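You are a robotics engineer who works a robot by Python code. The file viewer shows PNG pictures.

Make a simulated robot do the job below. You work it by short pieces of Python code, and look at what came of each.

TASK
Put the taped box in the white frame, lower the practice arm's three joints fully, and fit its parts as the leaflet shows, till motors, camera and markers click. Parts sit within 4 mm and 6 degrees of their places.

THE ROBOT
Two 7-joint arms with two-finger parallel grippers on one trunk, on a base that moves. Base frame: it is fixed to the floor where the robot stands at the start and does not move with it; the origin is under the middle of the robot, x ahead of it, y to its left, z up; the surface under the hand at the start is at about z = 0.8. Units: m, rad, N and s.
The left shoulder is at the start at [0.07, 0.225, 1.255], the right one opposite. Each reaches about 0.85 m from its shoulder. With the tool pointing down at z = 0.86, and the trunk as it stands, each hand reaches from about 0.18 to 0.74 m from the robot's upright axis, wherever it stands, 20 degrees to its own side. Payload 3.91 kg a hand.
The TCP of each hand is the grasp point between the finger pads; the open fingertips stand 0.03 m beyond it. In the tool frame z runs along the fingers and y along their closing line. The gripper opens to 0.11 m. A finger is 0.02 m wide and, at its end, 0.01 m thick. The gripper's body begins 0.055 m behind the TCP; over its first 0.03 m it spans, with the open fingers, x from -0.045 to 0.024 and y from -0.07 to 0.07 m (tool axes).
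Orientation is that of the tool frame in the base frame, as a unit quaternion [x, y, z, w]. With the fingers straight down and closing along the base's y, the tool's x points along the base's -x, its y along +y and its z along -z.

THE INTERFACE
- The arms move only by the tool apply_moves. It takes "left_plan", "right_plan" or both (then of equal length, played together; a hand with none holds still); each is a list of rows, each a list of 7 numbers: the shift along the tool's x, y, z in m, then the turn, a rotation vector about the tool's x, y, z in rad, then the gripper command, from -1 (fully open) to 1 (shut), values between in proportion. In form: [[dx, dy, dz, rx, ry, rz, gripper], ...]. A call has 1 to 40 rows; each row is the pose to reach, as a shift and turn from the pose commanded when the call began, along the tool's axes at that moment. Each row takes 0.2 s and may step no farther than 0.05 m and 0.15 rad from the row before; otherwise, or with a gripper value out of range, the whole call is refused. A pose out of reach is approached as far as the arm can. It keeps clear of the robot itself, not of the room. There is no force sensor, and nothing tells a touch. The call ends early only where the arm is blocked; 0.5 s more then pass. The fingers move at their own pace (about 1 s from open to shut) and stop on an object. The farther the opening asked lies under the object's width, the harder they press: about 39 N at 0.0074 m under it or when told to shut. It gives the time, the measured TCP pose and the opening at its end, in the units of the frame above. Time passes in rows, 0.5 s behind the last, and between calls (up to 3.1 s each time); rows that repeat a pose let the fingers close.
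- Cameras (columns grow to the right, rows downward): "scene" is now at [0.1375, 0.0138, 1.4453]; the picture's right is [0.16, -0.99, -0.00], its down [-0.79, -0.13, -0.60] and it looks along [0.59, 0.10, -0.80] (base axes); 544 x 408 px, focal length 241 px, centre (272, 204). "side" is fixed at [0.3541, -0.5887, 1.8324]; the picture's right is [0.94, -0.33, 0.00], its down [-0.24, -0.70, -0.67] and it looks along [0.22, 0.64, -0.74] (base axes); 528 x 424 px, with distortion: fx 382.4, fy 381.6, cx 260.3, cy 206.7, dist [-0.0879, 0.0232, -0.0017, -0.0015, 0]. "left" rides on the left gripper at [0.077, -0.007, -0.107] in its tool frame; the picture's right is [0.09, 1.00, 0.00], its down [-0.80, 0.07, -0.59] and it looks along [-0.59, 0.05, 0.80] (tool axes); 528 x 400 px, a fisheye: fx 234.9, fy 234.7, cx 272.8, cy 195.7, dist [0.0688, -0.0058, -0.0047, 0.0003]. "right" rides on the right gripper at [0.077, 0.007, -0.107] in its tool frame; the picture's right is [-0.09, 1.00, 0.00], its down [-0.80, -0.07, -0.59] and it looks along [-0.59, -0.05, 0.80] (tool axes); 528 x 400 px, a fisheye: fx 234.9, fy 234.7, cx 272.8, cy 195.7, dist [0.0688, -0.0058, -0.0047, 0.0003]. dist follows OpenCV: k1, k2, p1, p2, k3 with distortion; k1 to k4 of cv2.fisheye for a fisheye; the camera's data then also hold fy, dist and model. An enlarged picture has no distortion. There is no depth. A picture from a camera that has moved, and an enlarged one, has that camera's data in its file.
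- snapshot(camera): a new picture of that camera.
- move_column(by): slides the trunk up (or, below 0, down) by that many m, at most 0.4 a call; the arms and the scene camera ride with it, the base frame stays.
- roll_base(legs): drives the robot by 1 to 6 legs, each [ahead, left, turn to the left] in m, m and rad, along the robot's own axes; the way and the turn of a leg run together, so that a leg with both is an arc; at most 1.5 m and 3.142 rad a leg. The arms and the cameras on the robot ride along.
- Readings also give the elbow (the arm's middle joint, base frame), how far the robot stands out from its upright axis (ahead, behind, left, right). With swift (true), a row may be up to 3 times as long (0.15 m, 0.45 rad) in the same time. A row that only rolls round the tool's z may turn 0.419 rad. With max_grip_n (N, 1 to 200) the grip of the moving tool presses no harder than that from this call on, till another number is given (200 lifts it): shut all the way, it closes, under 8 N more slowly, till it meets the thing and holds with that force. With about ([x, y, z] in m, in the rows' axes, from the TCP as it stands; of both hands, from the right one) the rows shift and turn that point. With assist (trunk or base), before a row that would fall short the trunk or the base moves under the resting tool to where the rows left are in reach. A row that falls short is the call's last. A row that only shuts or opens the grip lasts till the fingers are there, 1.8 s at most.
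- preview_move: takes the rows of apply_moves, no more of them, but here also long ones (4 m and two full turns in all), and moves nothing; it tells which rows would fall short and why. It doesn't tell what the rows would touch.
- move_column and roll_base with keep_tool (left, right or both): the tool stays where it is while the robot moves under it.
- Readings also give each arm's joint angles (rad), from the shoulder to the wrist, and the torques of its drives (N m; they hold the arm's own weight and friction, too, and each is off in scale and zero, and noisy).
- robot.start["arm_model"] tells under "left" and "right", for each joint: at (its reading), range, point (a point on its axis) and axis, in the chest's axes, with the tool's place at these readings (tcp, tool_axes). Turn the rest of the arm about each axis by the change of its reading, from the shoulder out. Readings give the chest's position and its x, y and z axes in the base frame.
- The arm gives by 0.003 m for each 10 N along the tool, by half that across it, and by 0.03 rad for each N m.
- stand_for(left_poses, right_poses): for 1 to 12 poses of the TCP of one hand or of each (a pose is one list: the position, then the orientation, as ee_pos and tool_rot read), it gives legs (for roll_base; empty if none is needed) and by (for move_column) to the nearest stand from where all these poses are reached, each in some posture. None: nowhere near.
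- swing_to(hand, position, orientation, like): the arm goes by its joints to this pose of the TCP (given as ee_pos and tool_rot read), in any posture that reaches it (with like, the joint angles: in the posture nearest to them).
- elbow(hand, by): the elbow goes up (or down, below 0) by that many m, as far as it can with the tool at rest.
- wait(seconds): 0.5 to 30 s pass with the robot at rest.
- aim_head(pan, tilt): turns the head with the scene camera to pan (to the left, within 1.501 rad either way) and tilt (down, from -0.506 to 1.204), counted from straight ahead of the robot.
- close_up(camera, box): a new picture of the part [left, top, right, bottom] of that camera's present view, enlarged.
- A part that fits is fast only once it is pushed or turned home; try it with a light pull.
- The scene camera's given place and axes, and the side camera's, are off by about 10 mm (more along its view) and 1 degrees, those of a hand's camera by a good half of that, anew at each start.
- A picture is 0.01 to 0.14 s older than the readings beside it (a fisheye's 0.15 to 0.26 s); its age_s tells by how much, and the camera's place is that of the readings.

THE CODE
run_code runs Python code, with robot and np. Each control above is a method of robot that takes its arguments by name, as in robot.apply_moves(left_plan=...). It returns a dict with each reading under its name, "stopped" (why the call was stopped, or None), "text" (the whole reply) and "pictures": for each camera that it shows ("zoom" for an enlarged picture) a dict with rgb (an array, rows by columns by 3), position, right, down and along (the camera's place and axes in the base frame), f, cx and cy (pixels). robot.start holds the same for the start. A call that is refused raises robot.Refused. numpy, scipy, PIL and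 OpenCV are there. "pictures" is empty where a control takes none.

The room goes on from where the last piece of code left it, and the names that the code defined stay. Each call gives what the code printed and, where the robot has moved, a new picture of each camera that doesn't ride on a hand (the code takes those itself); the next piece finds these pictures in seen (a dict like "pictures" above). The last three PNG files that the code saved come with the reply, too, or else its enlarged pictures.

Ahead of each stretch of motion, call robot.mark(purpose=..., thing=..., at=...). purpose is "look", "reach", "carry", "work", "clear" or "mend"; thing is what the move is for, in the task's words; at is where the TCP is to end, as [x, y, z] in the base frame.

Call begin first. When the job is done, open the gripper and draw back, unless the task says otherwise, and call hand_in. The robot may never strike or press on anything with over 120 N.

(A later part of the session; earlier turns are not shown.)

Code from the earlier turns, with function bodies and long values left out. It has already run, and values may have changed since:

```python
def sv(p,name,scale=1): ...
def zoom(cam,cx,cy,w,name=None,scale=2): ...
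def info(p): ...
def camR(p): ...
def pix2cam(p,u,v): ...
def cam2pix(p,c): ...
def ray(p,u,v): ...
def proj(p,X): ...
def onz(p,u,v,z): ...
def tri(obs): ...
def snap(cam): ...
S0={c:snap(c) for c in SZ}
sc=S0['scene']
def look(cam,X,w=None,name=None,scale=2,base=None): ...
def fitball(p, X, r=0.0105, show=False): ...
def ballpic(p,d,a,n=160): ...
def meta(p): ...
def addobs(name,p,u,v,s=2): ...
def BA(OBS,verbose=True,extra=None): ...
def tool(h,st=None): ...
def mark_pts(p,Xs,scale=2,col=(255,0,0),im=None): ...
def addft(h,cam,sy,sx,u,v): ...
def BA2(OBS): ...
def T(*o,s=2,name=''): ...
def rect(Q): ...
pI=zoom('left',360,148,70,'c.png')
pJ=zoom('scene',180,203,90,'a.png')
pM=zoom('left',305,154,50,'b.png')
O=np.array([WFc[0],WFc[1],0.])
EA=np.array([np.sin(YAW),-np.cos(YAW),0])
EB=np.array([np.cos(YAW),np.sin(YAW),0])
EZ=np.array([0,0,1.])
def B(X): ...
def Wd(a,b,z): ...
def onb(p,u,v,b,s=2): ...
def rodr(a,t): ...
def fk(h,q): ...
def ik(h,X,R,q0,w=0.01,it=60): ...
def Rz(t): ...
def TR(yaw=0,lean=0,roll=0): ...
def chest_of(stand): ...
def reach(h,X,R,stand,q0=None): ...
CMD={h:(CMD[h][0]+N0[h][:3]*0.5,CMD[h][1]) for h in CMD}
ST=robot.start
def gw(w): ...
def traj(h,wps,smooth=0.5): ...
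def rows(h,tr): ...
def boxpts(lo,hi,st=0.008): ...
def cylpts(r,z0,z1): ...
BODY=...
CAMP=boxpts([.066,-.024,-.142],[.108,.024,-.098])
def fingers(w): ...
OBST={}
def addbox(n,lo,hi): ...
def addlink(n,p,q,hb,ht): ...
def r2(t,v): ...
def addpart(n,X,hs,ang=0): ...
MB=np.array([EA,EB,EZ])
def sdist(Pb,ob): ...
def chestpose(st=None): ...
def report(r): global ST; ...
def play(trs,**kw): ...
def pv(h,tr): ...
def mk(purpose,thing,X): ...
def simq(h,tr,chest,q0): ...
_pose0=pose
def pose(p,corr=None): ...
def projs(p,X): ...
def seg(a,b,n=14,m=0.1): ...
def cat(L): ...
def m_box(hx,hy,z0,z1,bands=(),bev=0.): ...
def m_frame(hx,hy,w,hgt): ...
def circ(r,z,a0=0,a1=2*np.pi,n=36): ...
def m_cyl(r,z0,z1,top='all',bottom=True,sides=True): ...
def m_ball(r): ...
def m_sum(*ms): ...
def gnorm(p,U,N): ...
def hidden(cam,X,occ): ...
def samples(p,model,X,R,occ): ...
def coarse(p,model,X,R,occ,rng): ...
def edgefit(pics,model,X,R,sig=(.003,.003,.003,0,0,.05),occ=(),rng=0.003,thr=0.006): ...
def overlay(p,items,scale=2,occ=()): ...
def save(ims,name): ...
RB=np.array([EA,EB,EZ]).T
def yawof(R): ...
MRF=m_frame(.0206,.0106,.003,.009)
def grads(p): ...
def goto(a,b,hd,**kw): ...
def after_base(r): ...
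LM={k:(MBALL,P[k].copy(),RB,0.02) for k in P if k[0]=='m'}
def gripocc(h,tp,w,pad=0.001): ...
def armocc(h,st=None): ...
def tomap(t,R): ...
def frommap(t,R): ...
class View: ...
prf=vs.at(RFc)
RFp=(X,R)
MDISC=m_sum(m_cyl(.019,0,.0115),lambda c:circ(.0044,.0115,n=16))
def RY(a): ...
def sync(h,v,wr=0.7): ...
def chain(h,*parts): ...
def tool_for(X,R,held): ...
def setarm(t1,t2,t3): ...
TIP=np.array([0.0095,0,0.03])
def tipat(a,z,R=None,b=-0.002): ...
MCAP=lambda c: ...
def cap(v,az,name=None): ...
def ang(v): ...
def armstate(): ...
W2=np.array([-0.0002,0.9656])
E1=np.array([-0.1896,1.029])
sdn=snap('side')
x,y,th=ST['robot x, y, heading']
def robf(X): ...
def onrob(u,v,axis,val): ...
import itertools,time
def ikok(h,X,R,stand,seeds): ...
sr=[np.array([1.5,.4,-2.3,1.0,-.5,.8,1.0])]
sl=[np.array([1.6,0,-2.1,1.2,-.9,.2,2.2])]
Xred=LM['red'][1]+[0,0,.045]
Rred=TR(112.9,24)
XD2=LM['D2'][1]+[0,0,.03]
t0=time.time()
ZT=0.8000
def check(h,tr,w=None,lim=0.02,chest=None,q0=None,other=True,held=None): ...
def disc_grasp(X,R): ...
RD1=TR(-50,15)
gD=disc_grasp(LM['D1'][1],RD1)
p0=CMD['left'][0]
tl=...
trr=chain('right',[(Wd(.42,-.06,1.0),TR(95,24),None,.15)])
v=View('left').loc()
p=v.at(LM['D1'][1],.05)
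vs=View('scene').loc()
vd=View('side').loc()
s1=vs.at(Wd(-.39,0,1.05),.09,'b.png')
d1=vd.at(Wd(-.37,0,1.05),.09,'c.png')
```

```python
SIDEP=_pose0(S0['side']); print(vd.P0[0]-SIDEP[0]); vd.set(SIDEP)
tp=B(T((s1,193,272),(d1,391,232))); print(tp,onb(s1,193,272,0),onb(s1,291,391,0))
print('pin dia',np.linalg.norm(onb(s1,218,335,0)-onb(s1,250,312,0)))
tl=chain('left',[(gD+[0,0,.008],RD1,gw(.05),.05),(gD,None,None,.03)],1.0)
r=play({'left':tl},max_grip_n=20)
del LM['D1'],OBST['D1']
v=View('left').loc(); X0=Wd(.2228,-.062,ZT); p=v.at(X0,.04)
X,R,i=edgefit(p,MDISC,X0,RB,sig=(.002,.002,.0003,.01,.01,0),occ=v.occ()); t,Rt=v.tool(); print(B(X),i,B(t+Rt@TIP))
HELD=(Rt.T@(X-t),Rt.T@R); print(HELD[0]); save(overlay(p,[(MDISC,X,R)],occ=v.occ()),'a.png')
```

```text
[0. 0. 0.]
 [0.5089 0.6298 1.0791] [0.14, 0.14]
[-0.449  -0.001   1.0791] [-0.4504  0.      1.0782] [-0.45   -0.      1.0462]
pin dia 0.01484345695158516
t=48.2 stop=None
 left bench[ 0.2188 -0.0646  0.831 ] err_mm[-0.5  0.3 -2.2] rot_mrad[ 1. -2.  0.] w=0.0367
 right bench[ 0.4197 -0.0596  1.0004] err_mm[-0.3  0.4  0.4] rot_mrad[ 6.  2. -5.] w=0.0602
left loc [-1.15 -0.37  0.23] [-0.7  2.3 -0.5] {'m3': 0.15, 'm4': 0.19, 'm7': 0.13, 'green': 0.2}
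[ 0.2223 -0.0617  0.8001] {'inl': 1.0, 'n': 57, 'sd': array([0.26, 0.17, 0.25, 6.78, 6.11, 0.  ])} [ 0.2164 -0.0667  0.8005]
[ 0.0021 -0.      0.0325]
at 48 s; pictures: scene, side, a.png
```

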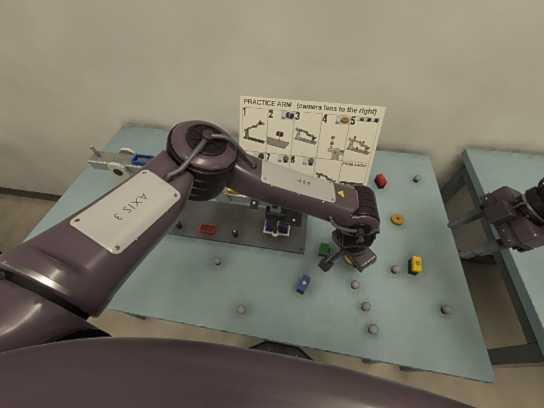

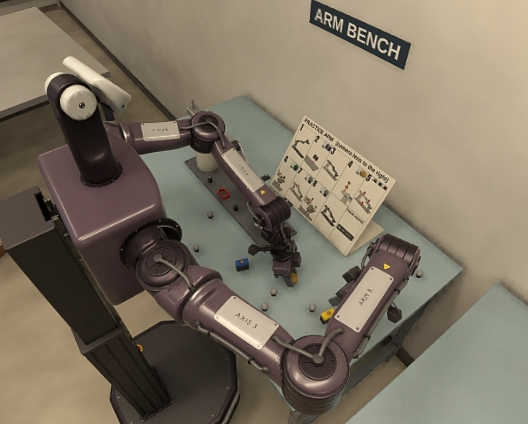

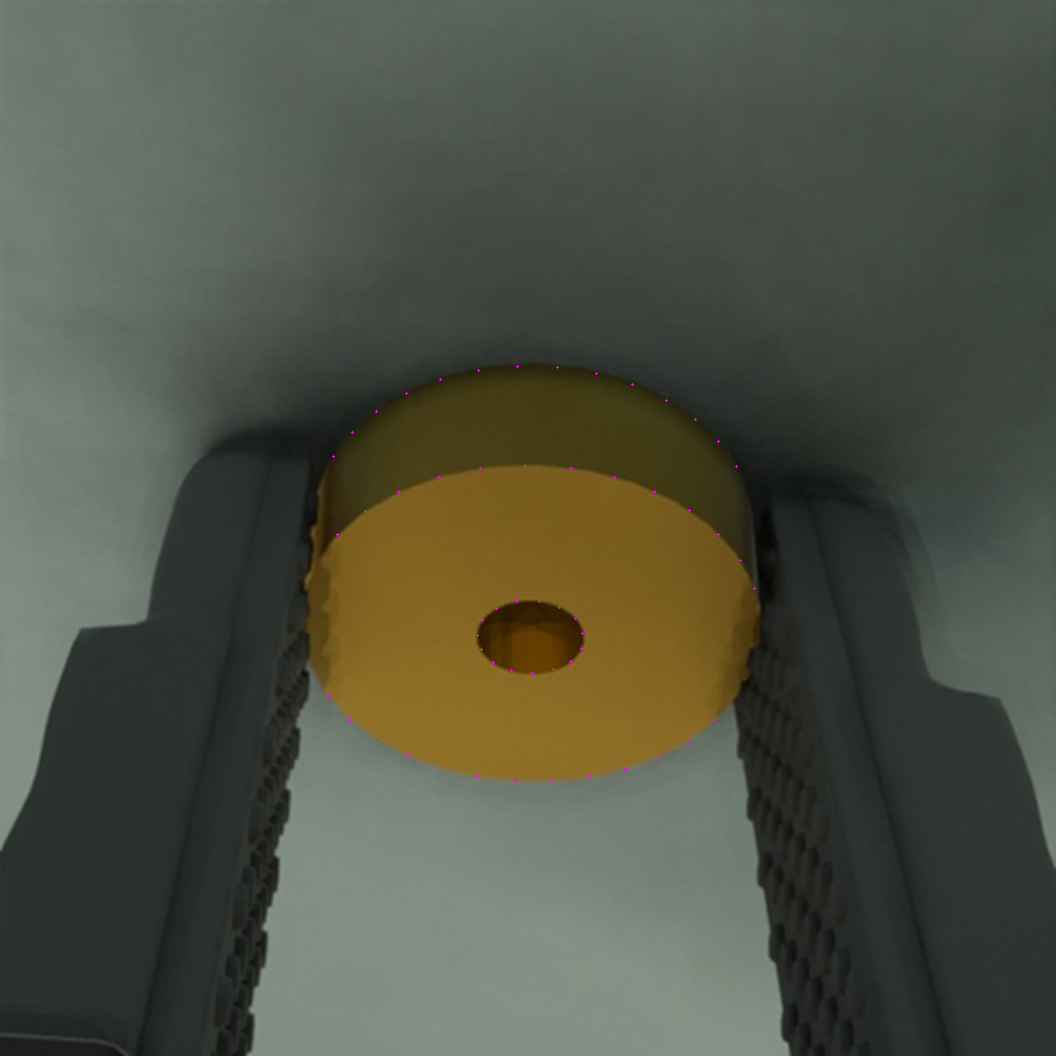

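```python
sync('left',v,0.3)
TP=Wd(-.4494,-.0005,1.0788); ZTAIL=1.046
DISCP=cylpts(.019,0,.0121)
def plan_disc(yaw,dz=.007):
    Rd=RY(yaw-(-50)); Xt,Rt=tool_for(TP+[0,0,dz],Rd,HELD); p0=CMD['left'][0]
    return chain('left',[(p0+[0,0,.04],None,None,.1),(Wd(.14,-.13,.98),TR(-45,15),None,.22),(Wd(-.15,-.11,1.11),TR((yaw-45)/2,15),None,.22),(Xt+Wd(.03,-.04,.022)-O,Rt,None,.22),(Xt+[0,0,.012],None,None,.1),(Xt,None,None,.04)]),Xt,Rt
for yaw in (0,-25):
    tl,Xt,Rt=plan_disc(yaw); check('left',tl,w=.038,held=HELD[0]+DISCP@HELD[1].T); pv('left',tl)
```

```text
sync left [-1.81 -0.83 -1.25] [-0.1 -0.2  1. ]
left 26 rows; ik err 0.0142 q [ 2.63  1.23 -2.57  1.48 -1.36  0.26  1.73] {'fing-table': (0.0042, 0), 'held-table': (0.0038, 0)}
left hand would fall short: row 18, 19, 20, 21, 22 (row 18: joint 3, 5 at its end (1 is at the shoulder); short by 0.007 m and 0.017 rad; another posture of the arm reaches the last pose; with assist the robot looks for a place from which the rows are in reach)
left 26 rows; ik err 0.0132 q [ 2.59  1.2  -2.57  1.38 -1.36  0.41  1.23] {'fing-table': (0.0042, 0), 'held-table': (0.0038, 0)}
left hand would fall short: row 18, 19, 20, 21, 22 (row 18: joint 3, 5 at its end (1 is at the shoulder); short by 0.007 m and 0.0 rad; another posture of the arm reaches the last pose; with assist the robot looks for a place from which the rows are in reach)
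at 48 s; pictures: scene, side
```

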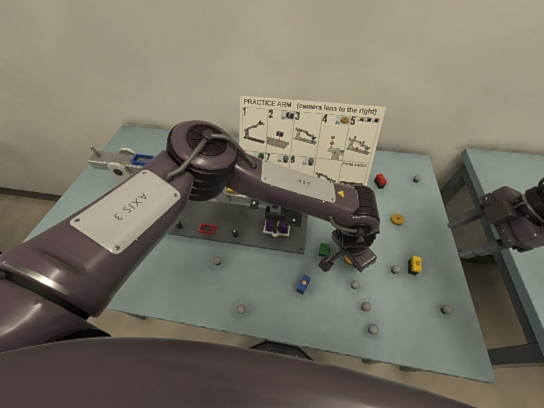

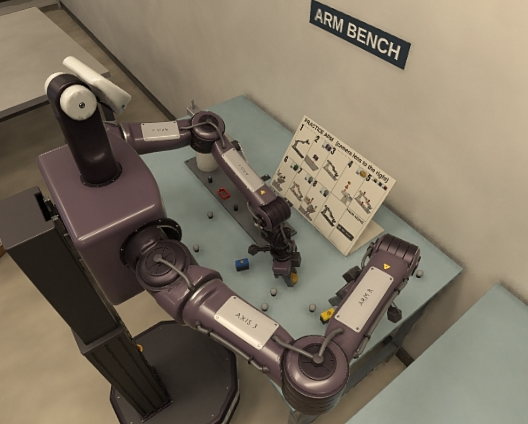

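```python
def plan_disc(yaw,dz=.007):
    Rd=RY(yaw-(-50)); Xt,Rt=tool_for(TP+[0,0,dz],Rd,HELD); p0=CMD['left'][0]
    return chain('left',[(p0+[0,0,.04],None,None,.1),(Wd(.16,-.10,.99),TR(-45,15),None,.22),(Wd(-.1,-.04,1.11),TR((yaw-45)/2,15),None,.22),(Xt+Wd(.05,0,.012)-O,Rt,None,.22),(Xt+[0,0,.01],None,None,.1),(Xt,None,None,.03)]),Xt,Rt
tl,Xt,Rt=plan_disc(-10); check('left',tl,w=.038,held=HELD[0]+DISCP@HELD[1].T)
txt=robot.preview_move(left_plan=rows('left',tl))['text']; print(txt)
if txt.startswith('every'):
    mk('carry','first disc',Xt-[0,0,.04]); r=play({'left':tl})
    v=View('left').loc(); p=v.at(TP,.06); t,Rt_=v.tool(); print((MB@(t-CMD['left'][0])*1000).round(2))
    X,R,i=edgefit(p,MDISC,t+Rt_@HELD[0],Rt_@HELD[1],sig=(.001,.001,.001,.02,.02,0),occ=v.occ(),rng=.002); print(B(X),i,Rt_.T@(X-t),R[:,2])
    MTAIL=m_cyl(.003,-.0328,0)
    save(overlay(p,[(MDISC,X,R),(MTAIL,TP,RB)],occ=v.occ()),'a.png')
    vs=View('scene').loc(); ps=vs.at(TP,.04); save(overlay(ps,[(MDISC,X,R),(MTAIL,TP,RB)]),'b.png'); vd=View('side'); pd=vd.at(TP,.04); save(overlay(pd,[(MDISC,X,R),(MTAIL,TP,RB)]),'c.png')
```

```text
left 26 rows; ik err 0.0001 q [ 2.47  1.28 -2.34  1.42 -1.44  0.24  1.49] {'fing-table': (0.0041, 0), 'held-table': (0.0037, 0)}
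every row is in reach
t=54.5 stop=None
 left bench[-0.4495 -0.0048  1.1161] err_mm[ 0.9  2.  -1.6] rot_mrad[-0. -3. -1.] w=0.0367
 right bench[ 0.419  -0.0593  1.0007] err_mm[-1.   0.7  0.7] rot_mrad[ 5. -0.  5.] w=0.0602
left loc [0.1  0.47 1.12] [ 0.2  1.9 -1.9] {'rf': 0.22, 'D2': 0.14, 'box': 0.95}
[ 1.62  1.7  -0.25]
[-0.4478  0.0012  1.0856] {'inl': 1.0, 'n': 57, 'sd': array([ 0.54,  0.2 ,  0.5 , 12.13,  9.64,  0.  ])} [0.0021 0.     0.0324] [0.0027 0.0017 1.    ]
scene loc [ 0.05 -0.05 -0.28] [-0.3 -0.2 -0. ] {'m1': 0.1, 'm2': 0.22, 'm3': 0.06, 'm4': 0.08, 'm5': 0.06, 'm6': 0.05, 'm7': 0.1, 'm8': 0.04, 'rf': 0.16, 'red': 0.1, 'blue': 0.27, 'yellow': 0.06, 'green': 0.2, 'D2': 0.04}
at 55 s; pictures: scene, side, a.png, b.png, c.png
```

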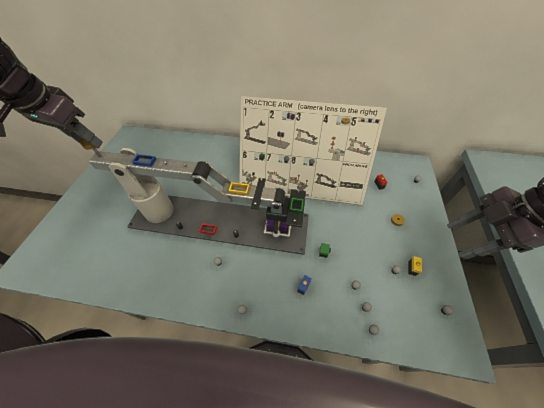

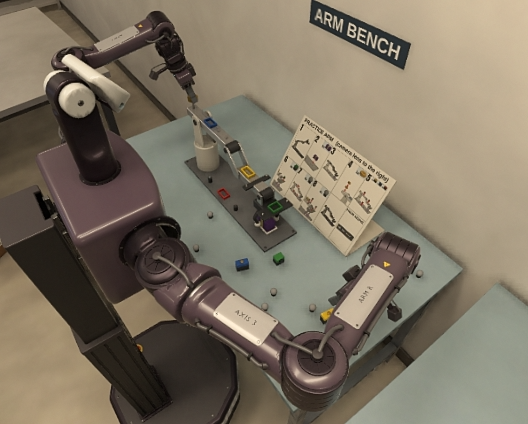

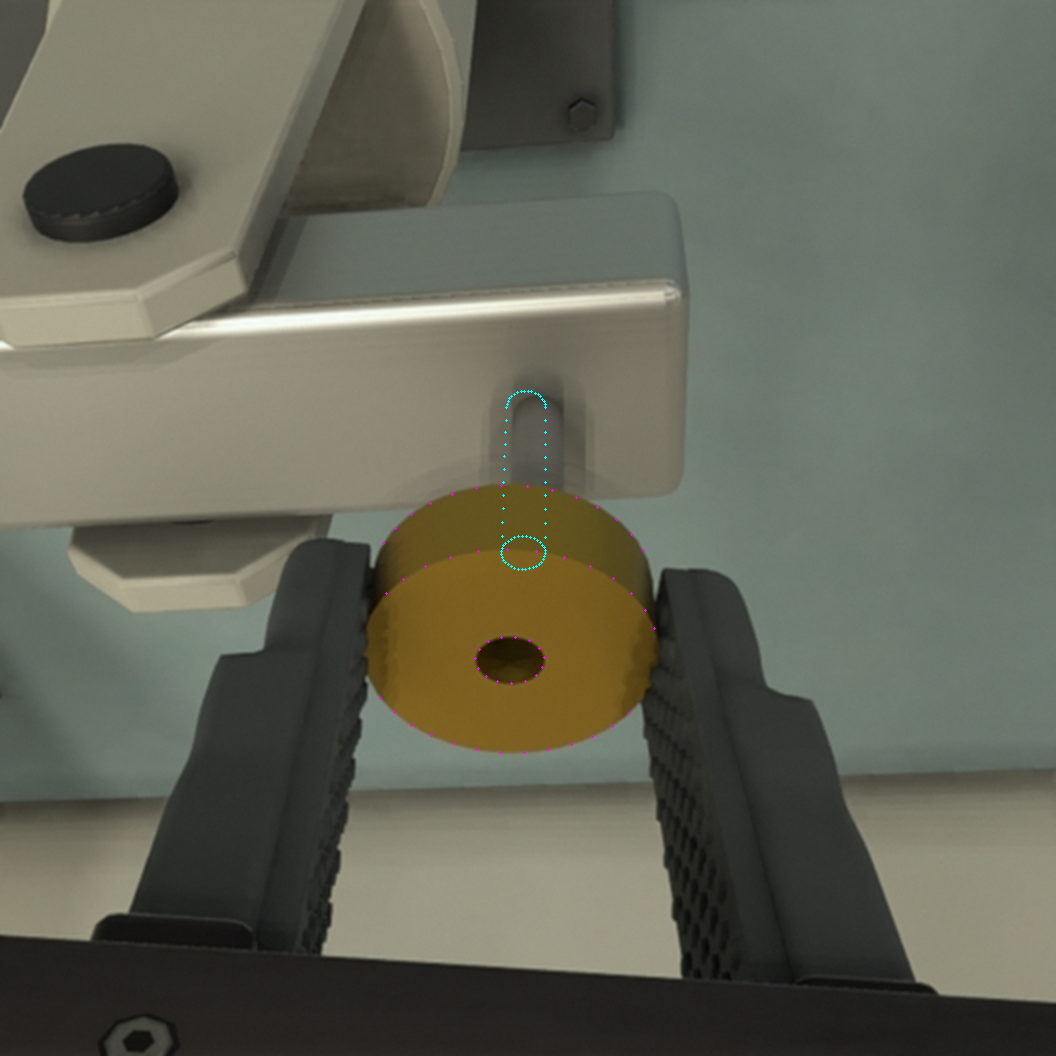

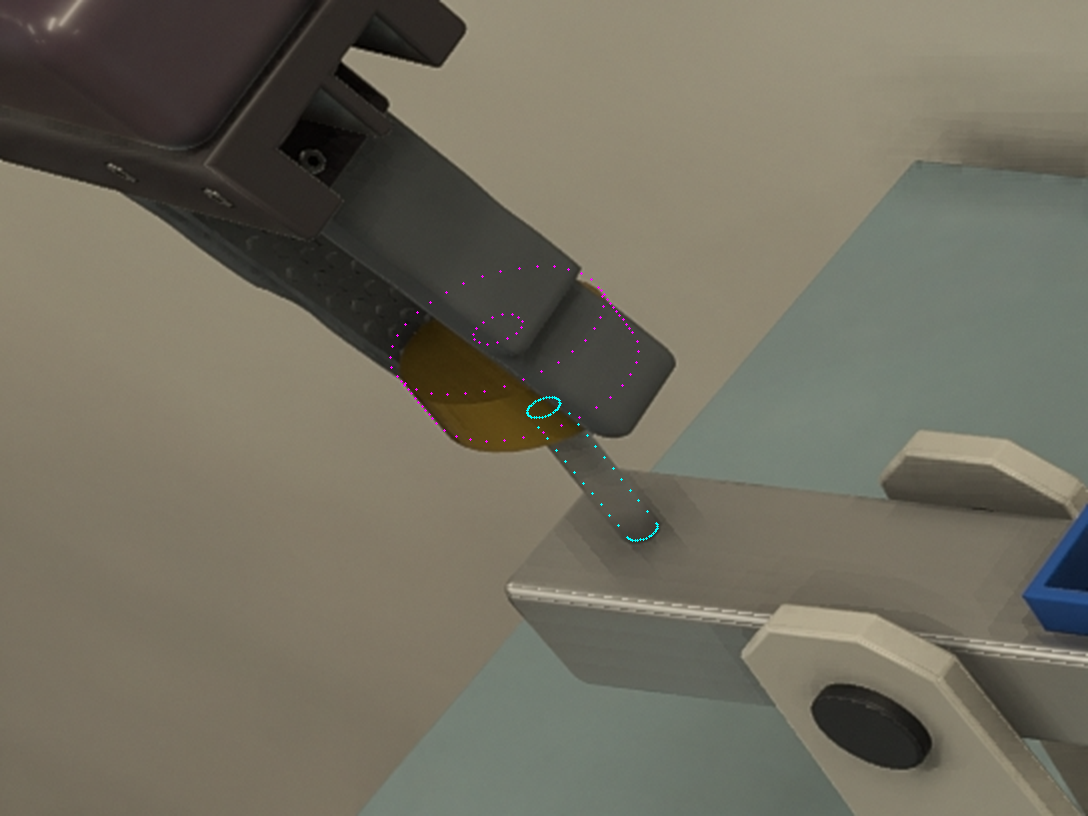

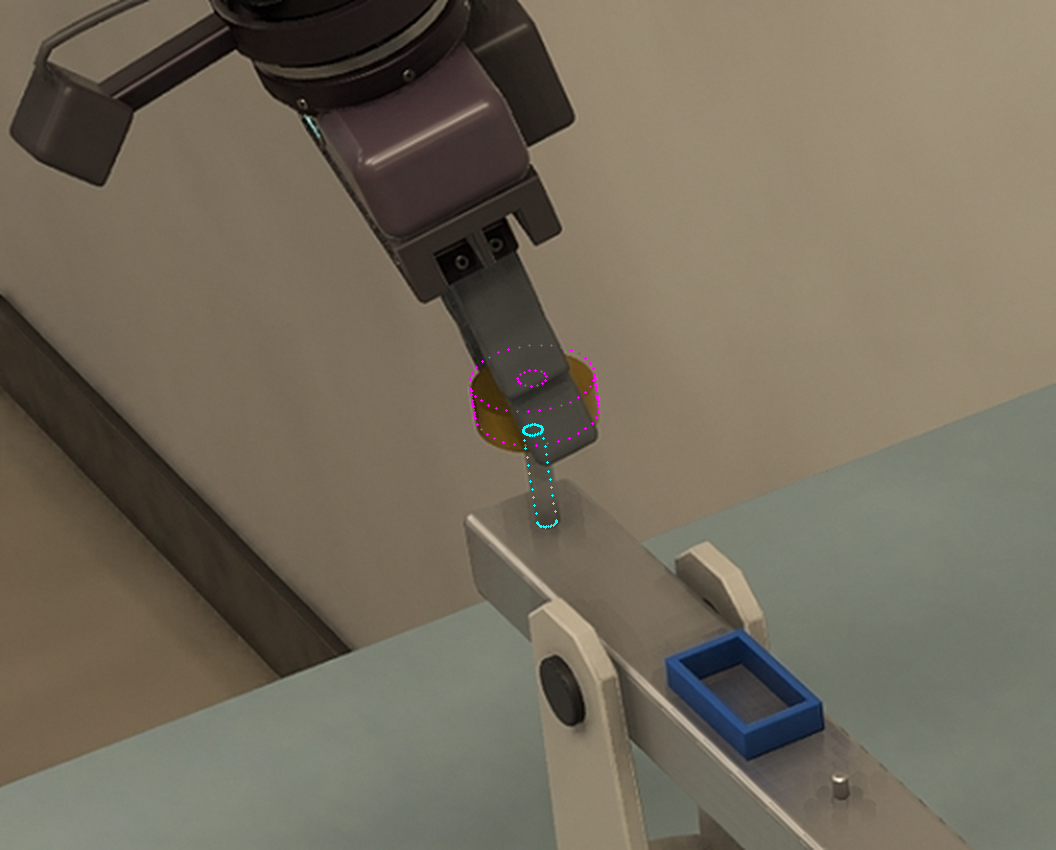

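```python
del LM['box']
sA=vs.at(Wd(-.3,0,1.05),.09,'a.png'); dA=vd.at(Wd(-.3,0,1.05),.09,'b.png'); sB=vs.at(Wd(-.02,0,.97),.1,'c.png'); dB=vd.at(Wd(-.02,0,.97),.1)
```

```text
at 55 s; pictures: a.png, b.png, c.png
```

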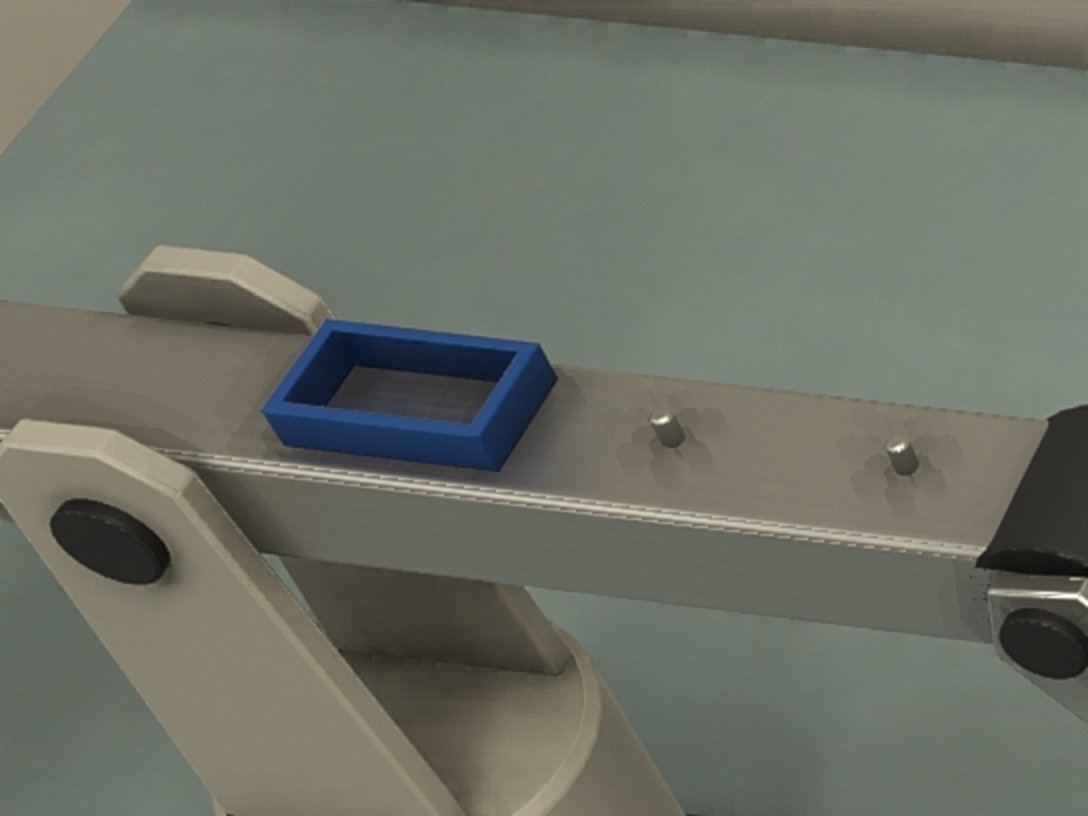

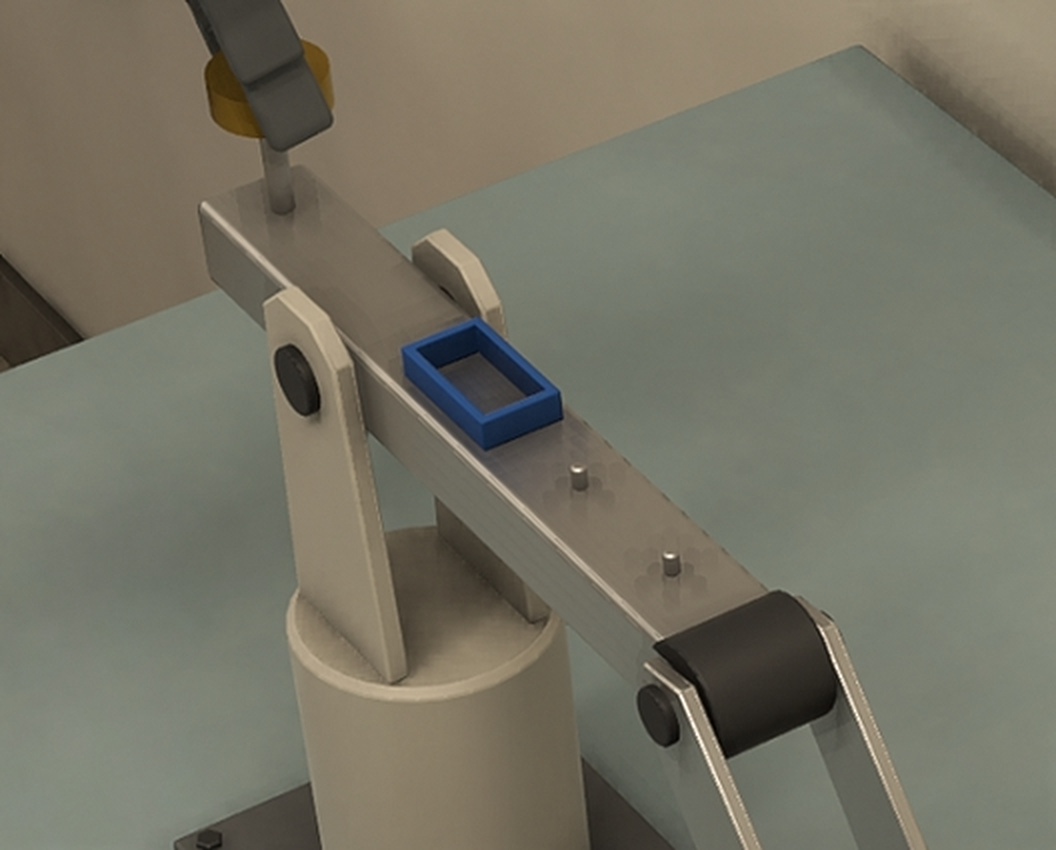

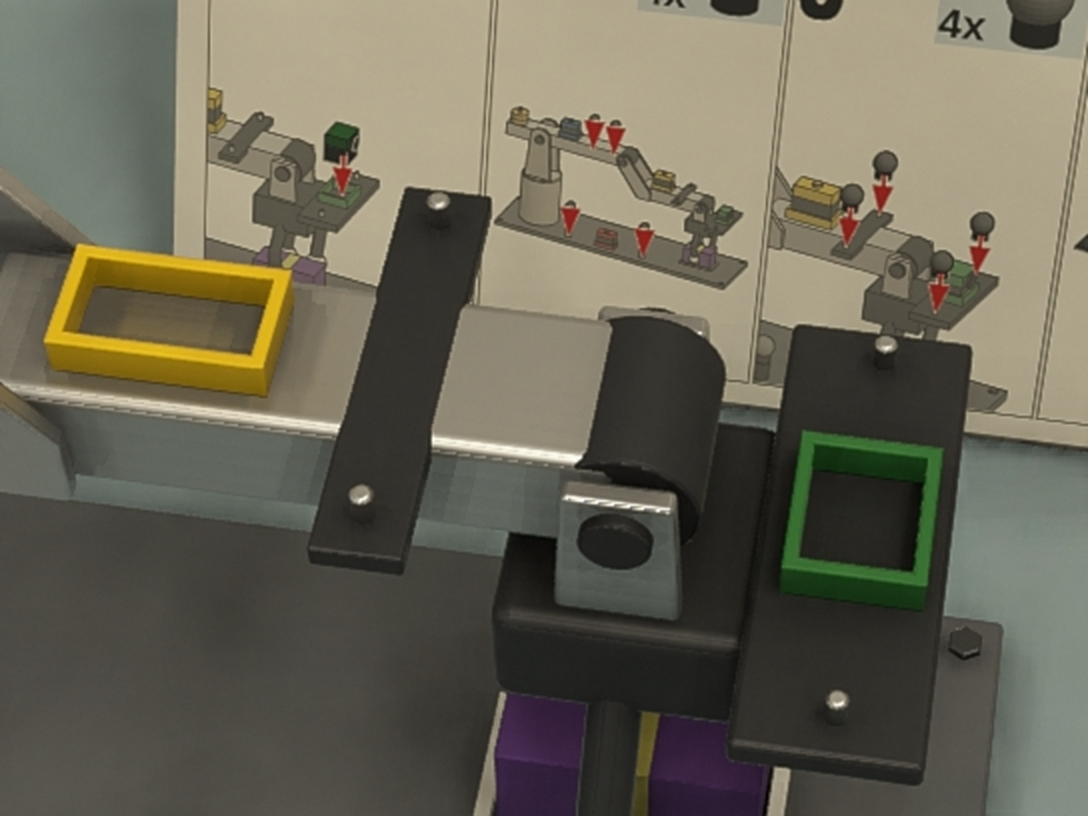

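```python
sv(dB,'a.png',2); lA=v.at(Wd(-.3,0,1.05),.06,'b.png')
```

```text
at 55 s; pictures: a.png, b.png
```

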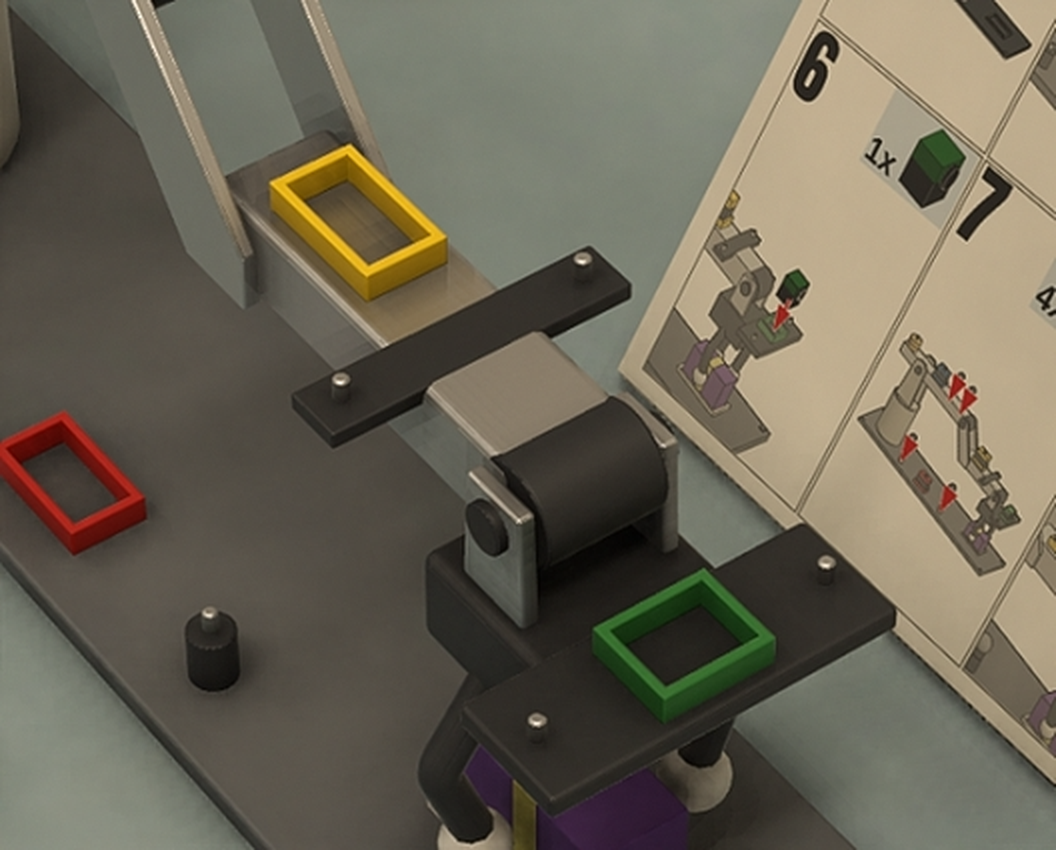

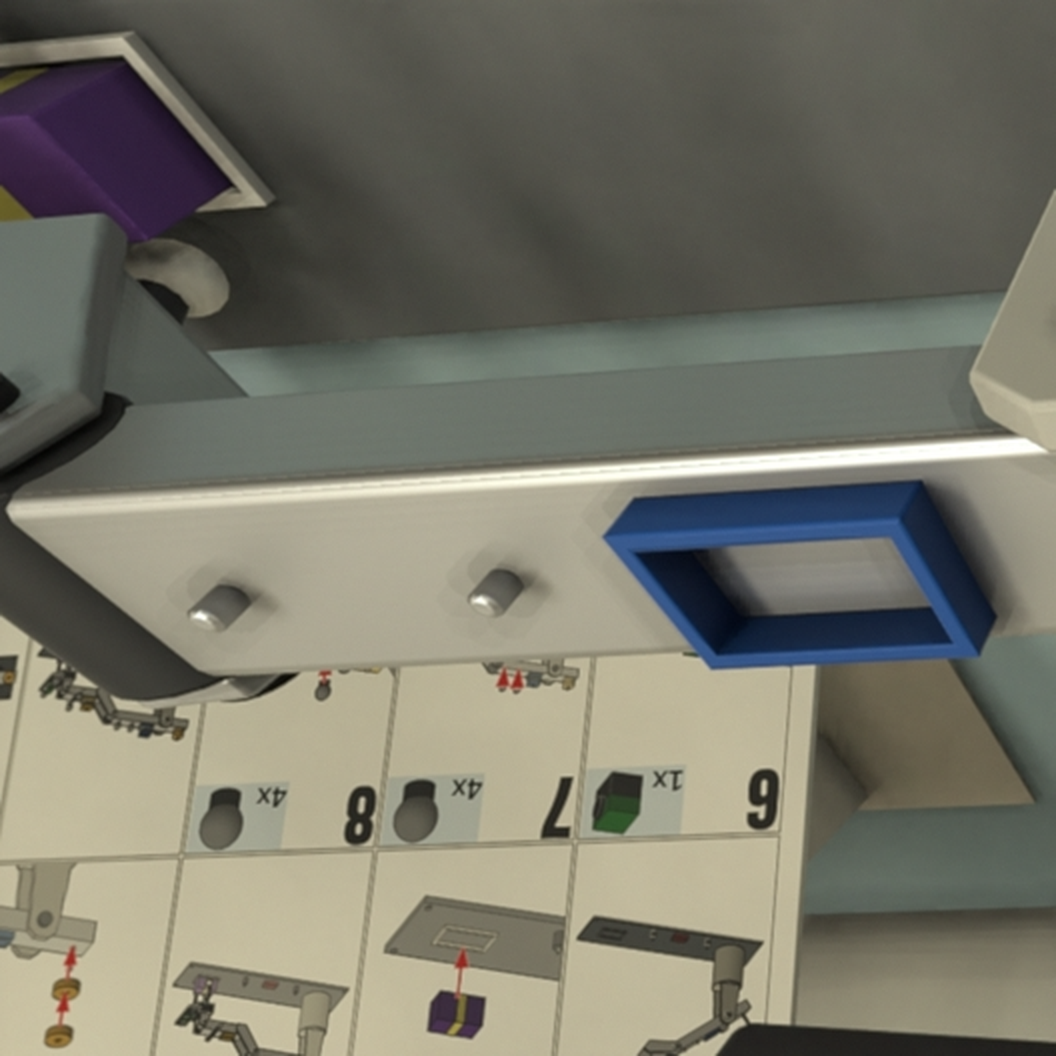

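```python
def TB(*o,name=''):
    X,e=tri([(p,u/2,v/2) for p,u,v in o]); print(name,B(X),e); return X
bf=[TB((sA,261,411),(dA,401,348)),TB((sA,481,437),(dA,483,419)),TB((sA,540,343),(dA,560,391)),TB((sA,328,319),(dA,478,318))]; BFc=rect(bf); print(B(BFc))
yf=[TB((sB,46,338),(dB,270,181)),TB((sB,265,363),(dB,367,271)),TB((sB,291,269),(dB,447,237)),TB((sB,77,245),(dB,349,145))]; YFc=rect(yf); print(B(YFc))
gf=[TB((sB,782,566),(dB,592,629)),TB((sB,927,583),(dB,663,690)),TB((sB,943,448),(dB,775,637)),TB((sB,801,432),(dB,704,568))]; GFc=rect(gf); print(B(GFc))
TB((sA,498,471),(dA,485,449),name='bf bottom');TB((sB,265,395),(dB,369,301),name='yf bottom');TB((sB,922,607),(dB,664,720),name='gf bottom')
PIN={'ua':TB((sA,662,419),(dA,578,470)),'ub':TB((sA,898,446),(dA,671,556)),'cn':TB((sB,360,494),(dB,341,379)),'cf':TB((sB,438,201),(dB,582,259)),'hn':TB((sB,837,700),(dB,537,720)),'hf':TB((sB,886,344),(dB,827,562))}
MGF=m_frame(.0125,.0155,.003,.009)
for n,model,X,pics in [('bf',MRF,BFc,[sA,dA]),('yf',MRF,YFc,[sB,dB]),('gf',MGF,GFc,[sB,dB]),('rf',MRF,RFp[0],[pI,pJ,prf,dB])]:
    X,R,i=edgefit(pics,model,X,RB,sig=(.002,.002,.002,.01,.01,.01),rng=.001); print(n,B(X),yawof(R),(RB.T@R[:,2]),i); LM[n]=(model,X,RB,.035)
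save([overlay(sB,[LM['yf'][:3],LM['gf'][:3]],2)],'a.png')
```

```text
[-0.3532 -0.0125  1.0532] [0.03, 0.03]
 [-0.3058 -0.0125  1.0543] [0.77, 0.77]
 [-0.3058  0.0138  1.0539] [0.05, 0.05]
 [-0.3518  0.0134  1.0542] [0.13, 0.13]
centre [0.545  0.5155 1.0539] a 0.0467 -72.88 b 0.0261 15.25
[-0.3291  0.0005  1.0539]
 [-0.1228 -0.0131  0.9898] [0.08, 0.08]
 [-0.0758 -0.0132  0.9912] [0.17, 0.17]
 [-0.0767  0.0141  0.9885] [0.18, 0.18]
 [-0.1238  0.0139  0.9882] [0.09, 0.09]
centre [0.6112 0.2959 0.9894] a 0.0471 -73.12 b 0.0273 18.79
[-0.0998  0.0004  0.9894]
 [ 0.0343 -0.0183  0.9489] [0.25, 0.25]
 [ 0.065  -0.0187  0.9519] [0.61, 0.61]
 [0.0652 0.0186 0.9491] [0.02, 0.02]
 [0.0338 0.019  0.9482] [0.16, 0.16]
centre [0.6541 0.1528 0.9495] a 0.0311 -74.04 b 0.0373 17.01
[0.0496 0.0001 0.9495]
bf bottom [-0.3068 -0.0123  1.0437] [0.21, 0.21]
yf bottom [-0.0774 -0.0117  0.9781] [0.08, 0.08]
gf bottom [ 0.0649 -0.0176  0.9399] [0.04, 0.04]
 [-0.2751  0.0008  1.0497] [0.11, 0.11]
 [-0.2252  0.0011  1.0495] [0.15, 0.15]
 [-0.0506 -0.039   0.9855] [0.02, 0.02]
 [-0.0501  0.0403  0.9859] [0.08, 0.08]
 [ 0.0496 -0.0475  0.9459] [0.03, 0.03]
 [0.0497 0.0484 0.9459] [0.06, 0.06]
bf [-0.3297  0.0007  1.0532] -0.09 [-0.0015  0.0021  1.    ] {'inl': 1.0, 'n': 260, 'sd': array([0.27, 0.66, 0.54, 5.12, 6.88, 6.71])}
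yf [-0.1002  0.0006  0.9883] -0.05 [-0.0027  0.004   1.    ] {'inl': 1.0, 'n': 260, 'sd': array([0.22, 0.27, 0.38, 6.51, 7.49, 6.55])}
gf [0.0497 0.0003 0.9485] -0.05 [0.0002 0.0009 1.    ] {'inl': 1.0, 'n': 250, 'sd': array([0.2 , 0.18, 0.32, 8.25, 6.78, 6.92])}
rf [-0.2097 -0.0396  0.8191] -0.1 [-0.0044  0.0057  1.    ] {'inl': 1.0, 'n': 513, 'sd': array([0.15, 0.18, 0.33, 6.12, 7.04, 5.09])}
at 55 s; pictures: a.png
```

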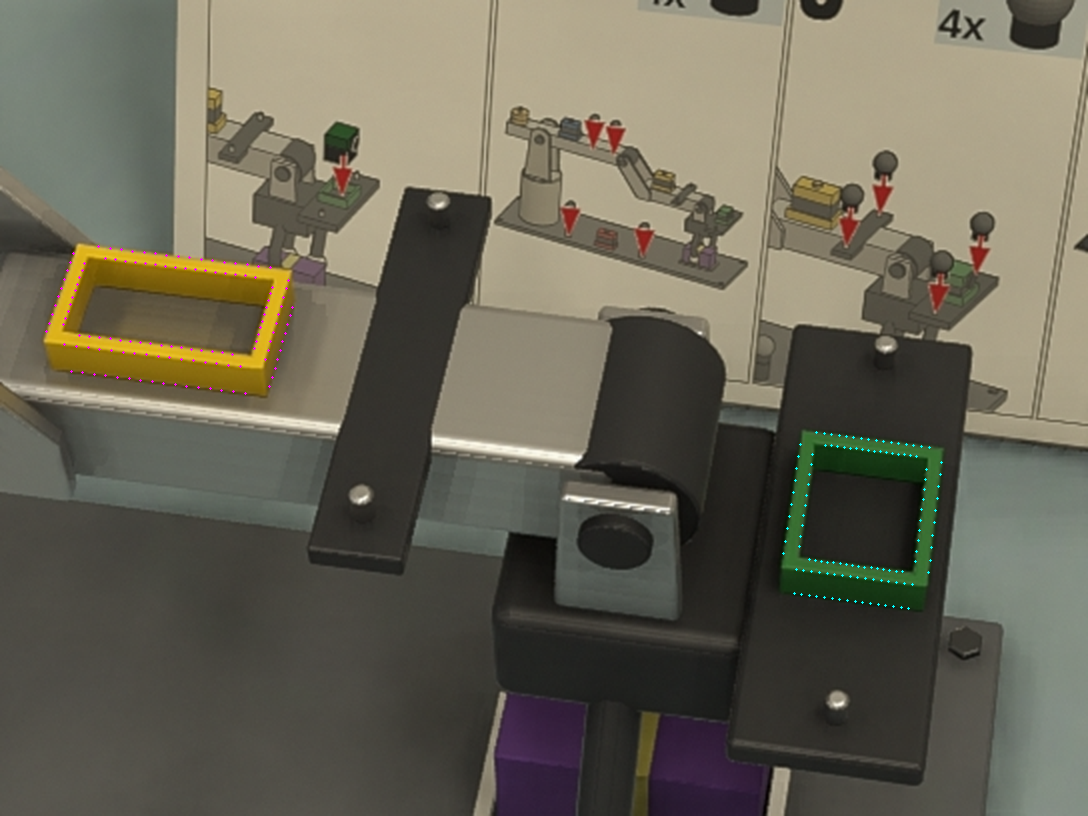

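```python
LM['bf']=(MRF,Wd(-.3298,.0005,1.0532),RB,.035); LM['yf']=(MRF,Wd(-.1001,.0005,.9884),RB,.035); LM['gf']=(MGF,Wd(.0497,.0004,.9486),RB,.03); LM['rf']=(MRF,Wd(-.2098,-.0396,.8191),RB,.035)
MTAIL=m_cyl(.0035,0,.034); X,_,i=edgefit([s1,d1,ps,pd],MTAIL,Wd(-.4498,.0005,1.0442),RB,sig=(.001,.001,.0005,0,0,0),rng=0); print('tail',B(X),i)
TB0=Wd(-.4498,.0005,1.0442); LM['tail']=(m_cyl(.0035,0,.014,top=None),TB0,RB,.02)
MPOST=m_sum(m_cyl(.008,-.019,0),m_cyl(.0025,0,.007,bottom=False))
for n,a,pics in (('p1',-.2998,[pI,pJ]),('p2',-.1198,[pM,pJ,dB])):
    X=Wd(a,-.0446,.829); pics=pics+[vs.at(X),vd.at(X)]; X,_,i=edgefit(pics,MPOST,X,RB,sig=(.001,.001,.001,0,0,0),rng=.001); print(n,B(X),i); LM[n]=(MPOST,X,RB,.02)
o1=overlay(pM,[LM['p2'][:3]],1)
v=View('left').loc(); t,Rt_=v.tool(); Xd=t+Rt_@HELD[0]; print('disc',B(Xd),{k:x[2]['inl'] for k,x in v.lm.items()})
p=v.at(TP,.04); save([overlay(p,[(MDISC,Xd,Rt_@HELD[1]),LM['tail'][:3]],1,occ=v.occ()),o1],'a.png')
save(overlay(ps,[(MDISC,Xd,Rt_@HELD[1]),(MTAIL,TB0,RB)]),'b.png'); save(overlay(pd,[(MDISC,Xd,Rt_@HELD[1]),(MTAIL,TB0,RB)]),'c.png')
```

```text
tail [-0.4508  0.0002  1.0443] {'inl': 0.77, 'n': 246, 'sd': array([0.18, 0.53, 0.35, 0.  , 0.  , 0.  ])}
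p1 [-0.2997 -0.0443  0.8288] {'inl': 0.95, 'n': 518, 'sd': array([0.15, 0.24, 0.35, 0.  , 0.  , 0.  ])}
p2 [-0.1199 -0.0446  0.829 ] {'inl': 0.94, 'n': 643, 'sd': array([0.11, 0.09, 0.21, 0.  , 0.  , 0.  ])}
left loc [-0.09  1.51 -2.13] [-1.1 -1.4 -2.1] {'rf': 0.08, 'D2': 0.05, 'bf': 0.05, 'yf': 1.58, 'p1': 0.08, 'p2': 0.28}
disc [-0.4475  0.0021  1.0822] {'rf': 1.0, 'D2': 0.83, 'bf': 0.98, 'yf': 0.69, 'gf': 0.51, 'tail': 0.58, 'p1': 0.87, 'p2': 0.91}
at 55 s; pictures: a.png, b.png, c.png
```

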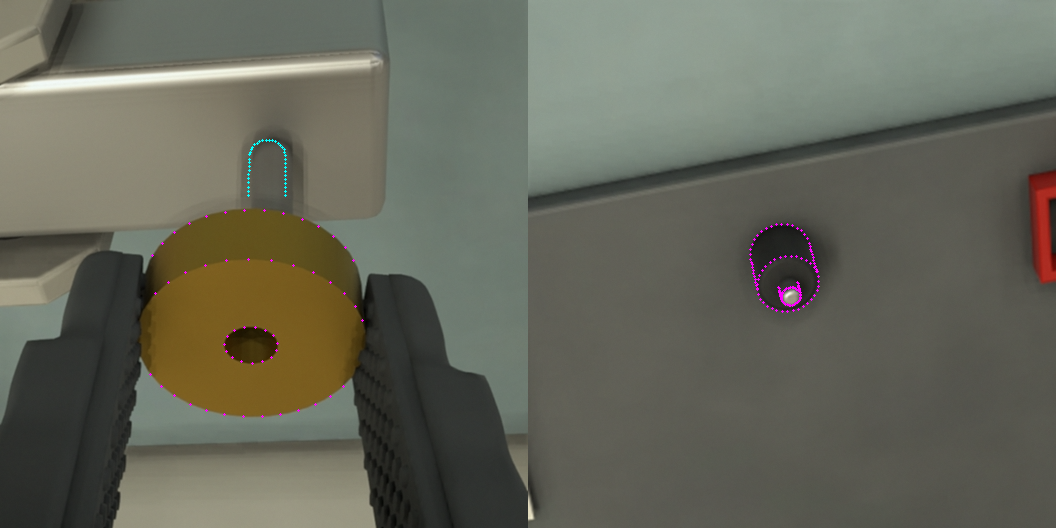

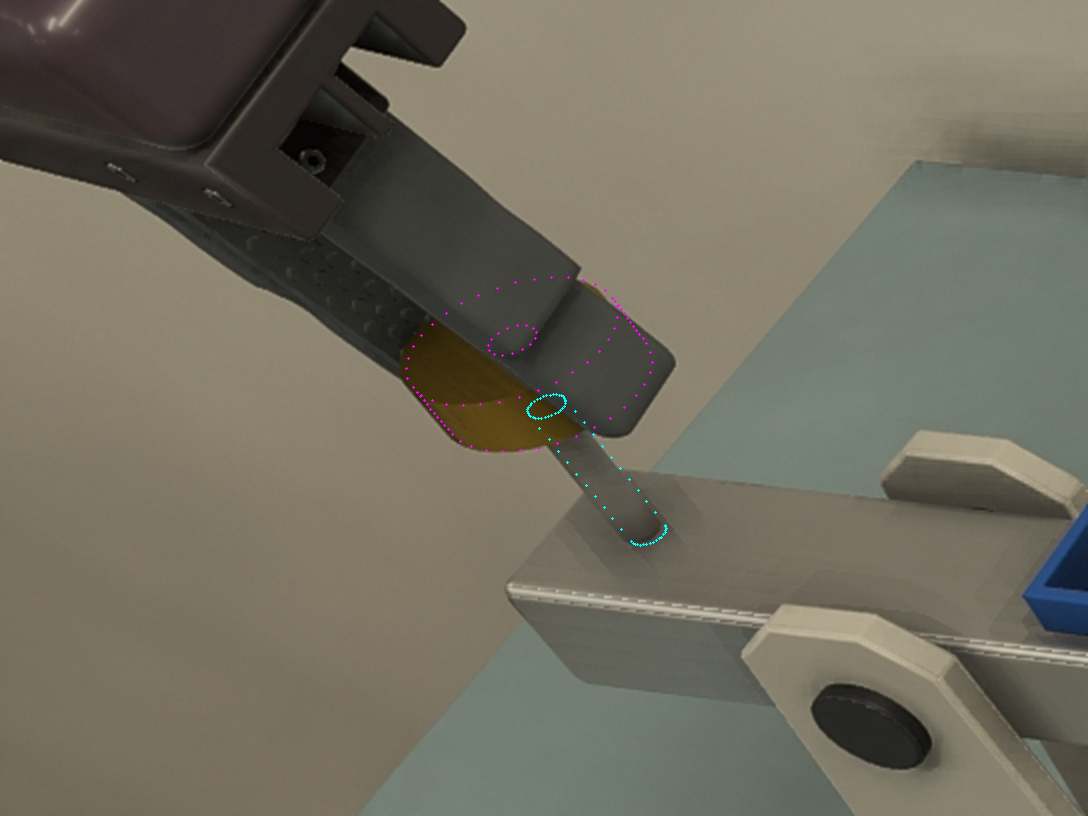

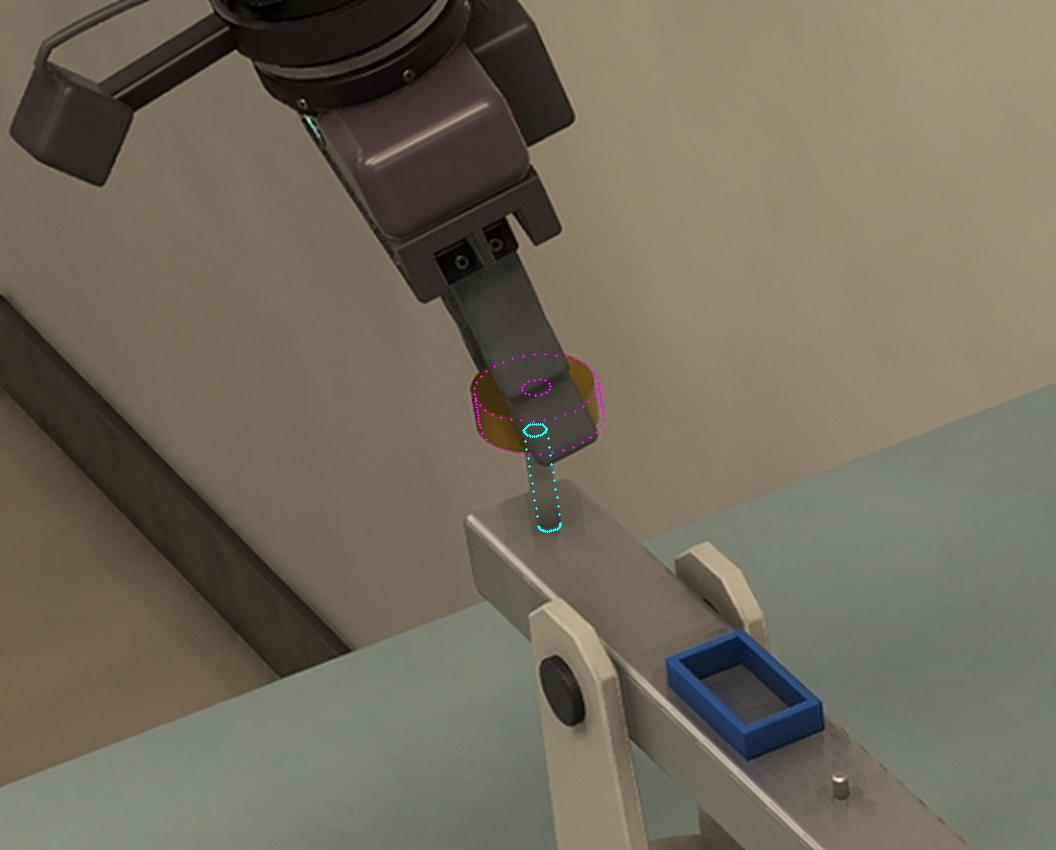

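```python
TB0=Wd(-.4506,.0004,1.0442); LM['tail']=(m_cyl(.0035,0,.014,top=None,sides=True),TB0,RB,.02)
def dB_(a,b,z): return a*EA+b*EB+z*EZ
def nudge(h,d,v=0.02,**kw):
    return play({h:chain(h,[(CMD[h][0]+dB_(*d),None,None,v)])},**kw)
def tq(h): return np.array(ST[h+'_joint torques'])
t_prev=v.tool()[0]; sync('left',v,.3)
r=nudge('left',(-.0029,-.0013,-.0035))
v=View('left').loc(names=['rf','D2','bf','p1','p2','m2','m1']); t,Rt_=v.tool(); Xd=t+Rt_@HELD[0]; print('moved',MB@(t-t_prev)*1000,'disc-pin',MB@(Xd-TB0)*1000)
p=v.at(TP,.04); save(overlay(p,[(MDISC,Xd,Rt_@HELD[1]),LM['tail'][:3]],2,occ=v.occ()),'a.png')
vs=View('scene').loc(verbose=False); ps=vs.at(TP,.04); vd=View('side'); pd=vd.at(TP,.04)
X,_,i=edgefit([ps,pd],MDISC,Xd,RB,sig=(.001,.001,.001,0,0,0),occ=gripocc('left',(t,Rt_),.037),rng=0); print('fixed cams',MB@(X-TB0)*1000,i)
```

```text
sync left [ 1.74  2.62 -3.6 ] [-1.8 -4.1 -1.7]
t=55.8 stop=None
 left bench[-0.4513 -0.0072  1.1135] err_mm[ 0.3 -1.7  2.9] rot_mrad[-2. -1. -0.] w=0.0367
 right bench[ 0.419  -0.0593  1.0007] err_mm[-1.   0.7  0.7] rot_mrad[ 5. -0.  5.] w=0.0602
left loc [ 0.4   1.68 -1.43] [-0.2 -1.  -1.7] {'rf': 0.07, 'D2': 0.13, 'bf': 0.22, 'p1': 0.16, 'p2': 0.2, 'm2': 0.15}
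moved [-1.6409 -2.318  -2.2762] disc-pin [ 1.4375 -0.6484 35.7145]
fixed cams [ 0.9474 -1.7233 36.1743] {'inl': 0.98, 'n': 80, 'sd': array([0.22, 0.74, 0.48, 0.  , 0.  , 0.  ])}
at 56 s; pictures: scene, side, a.png
```

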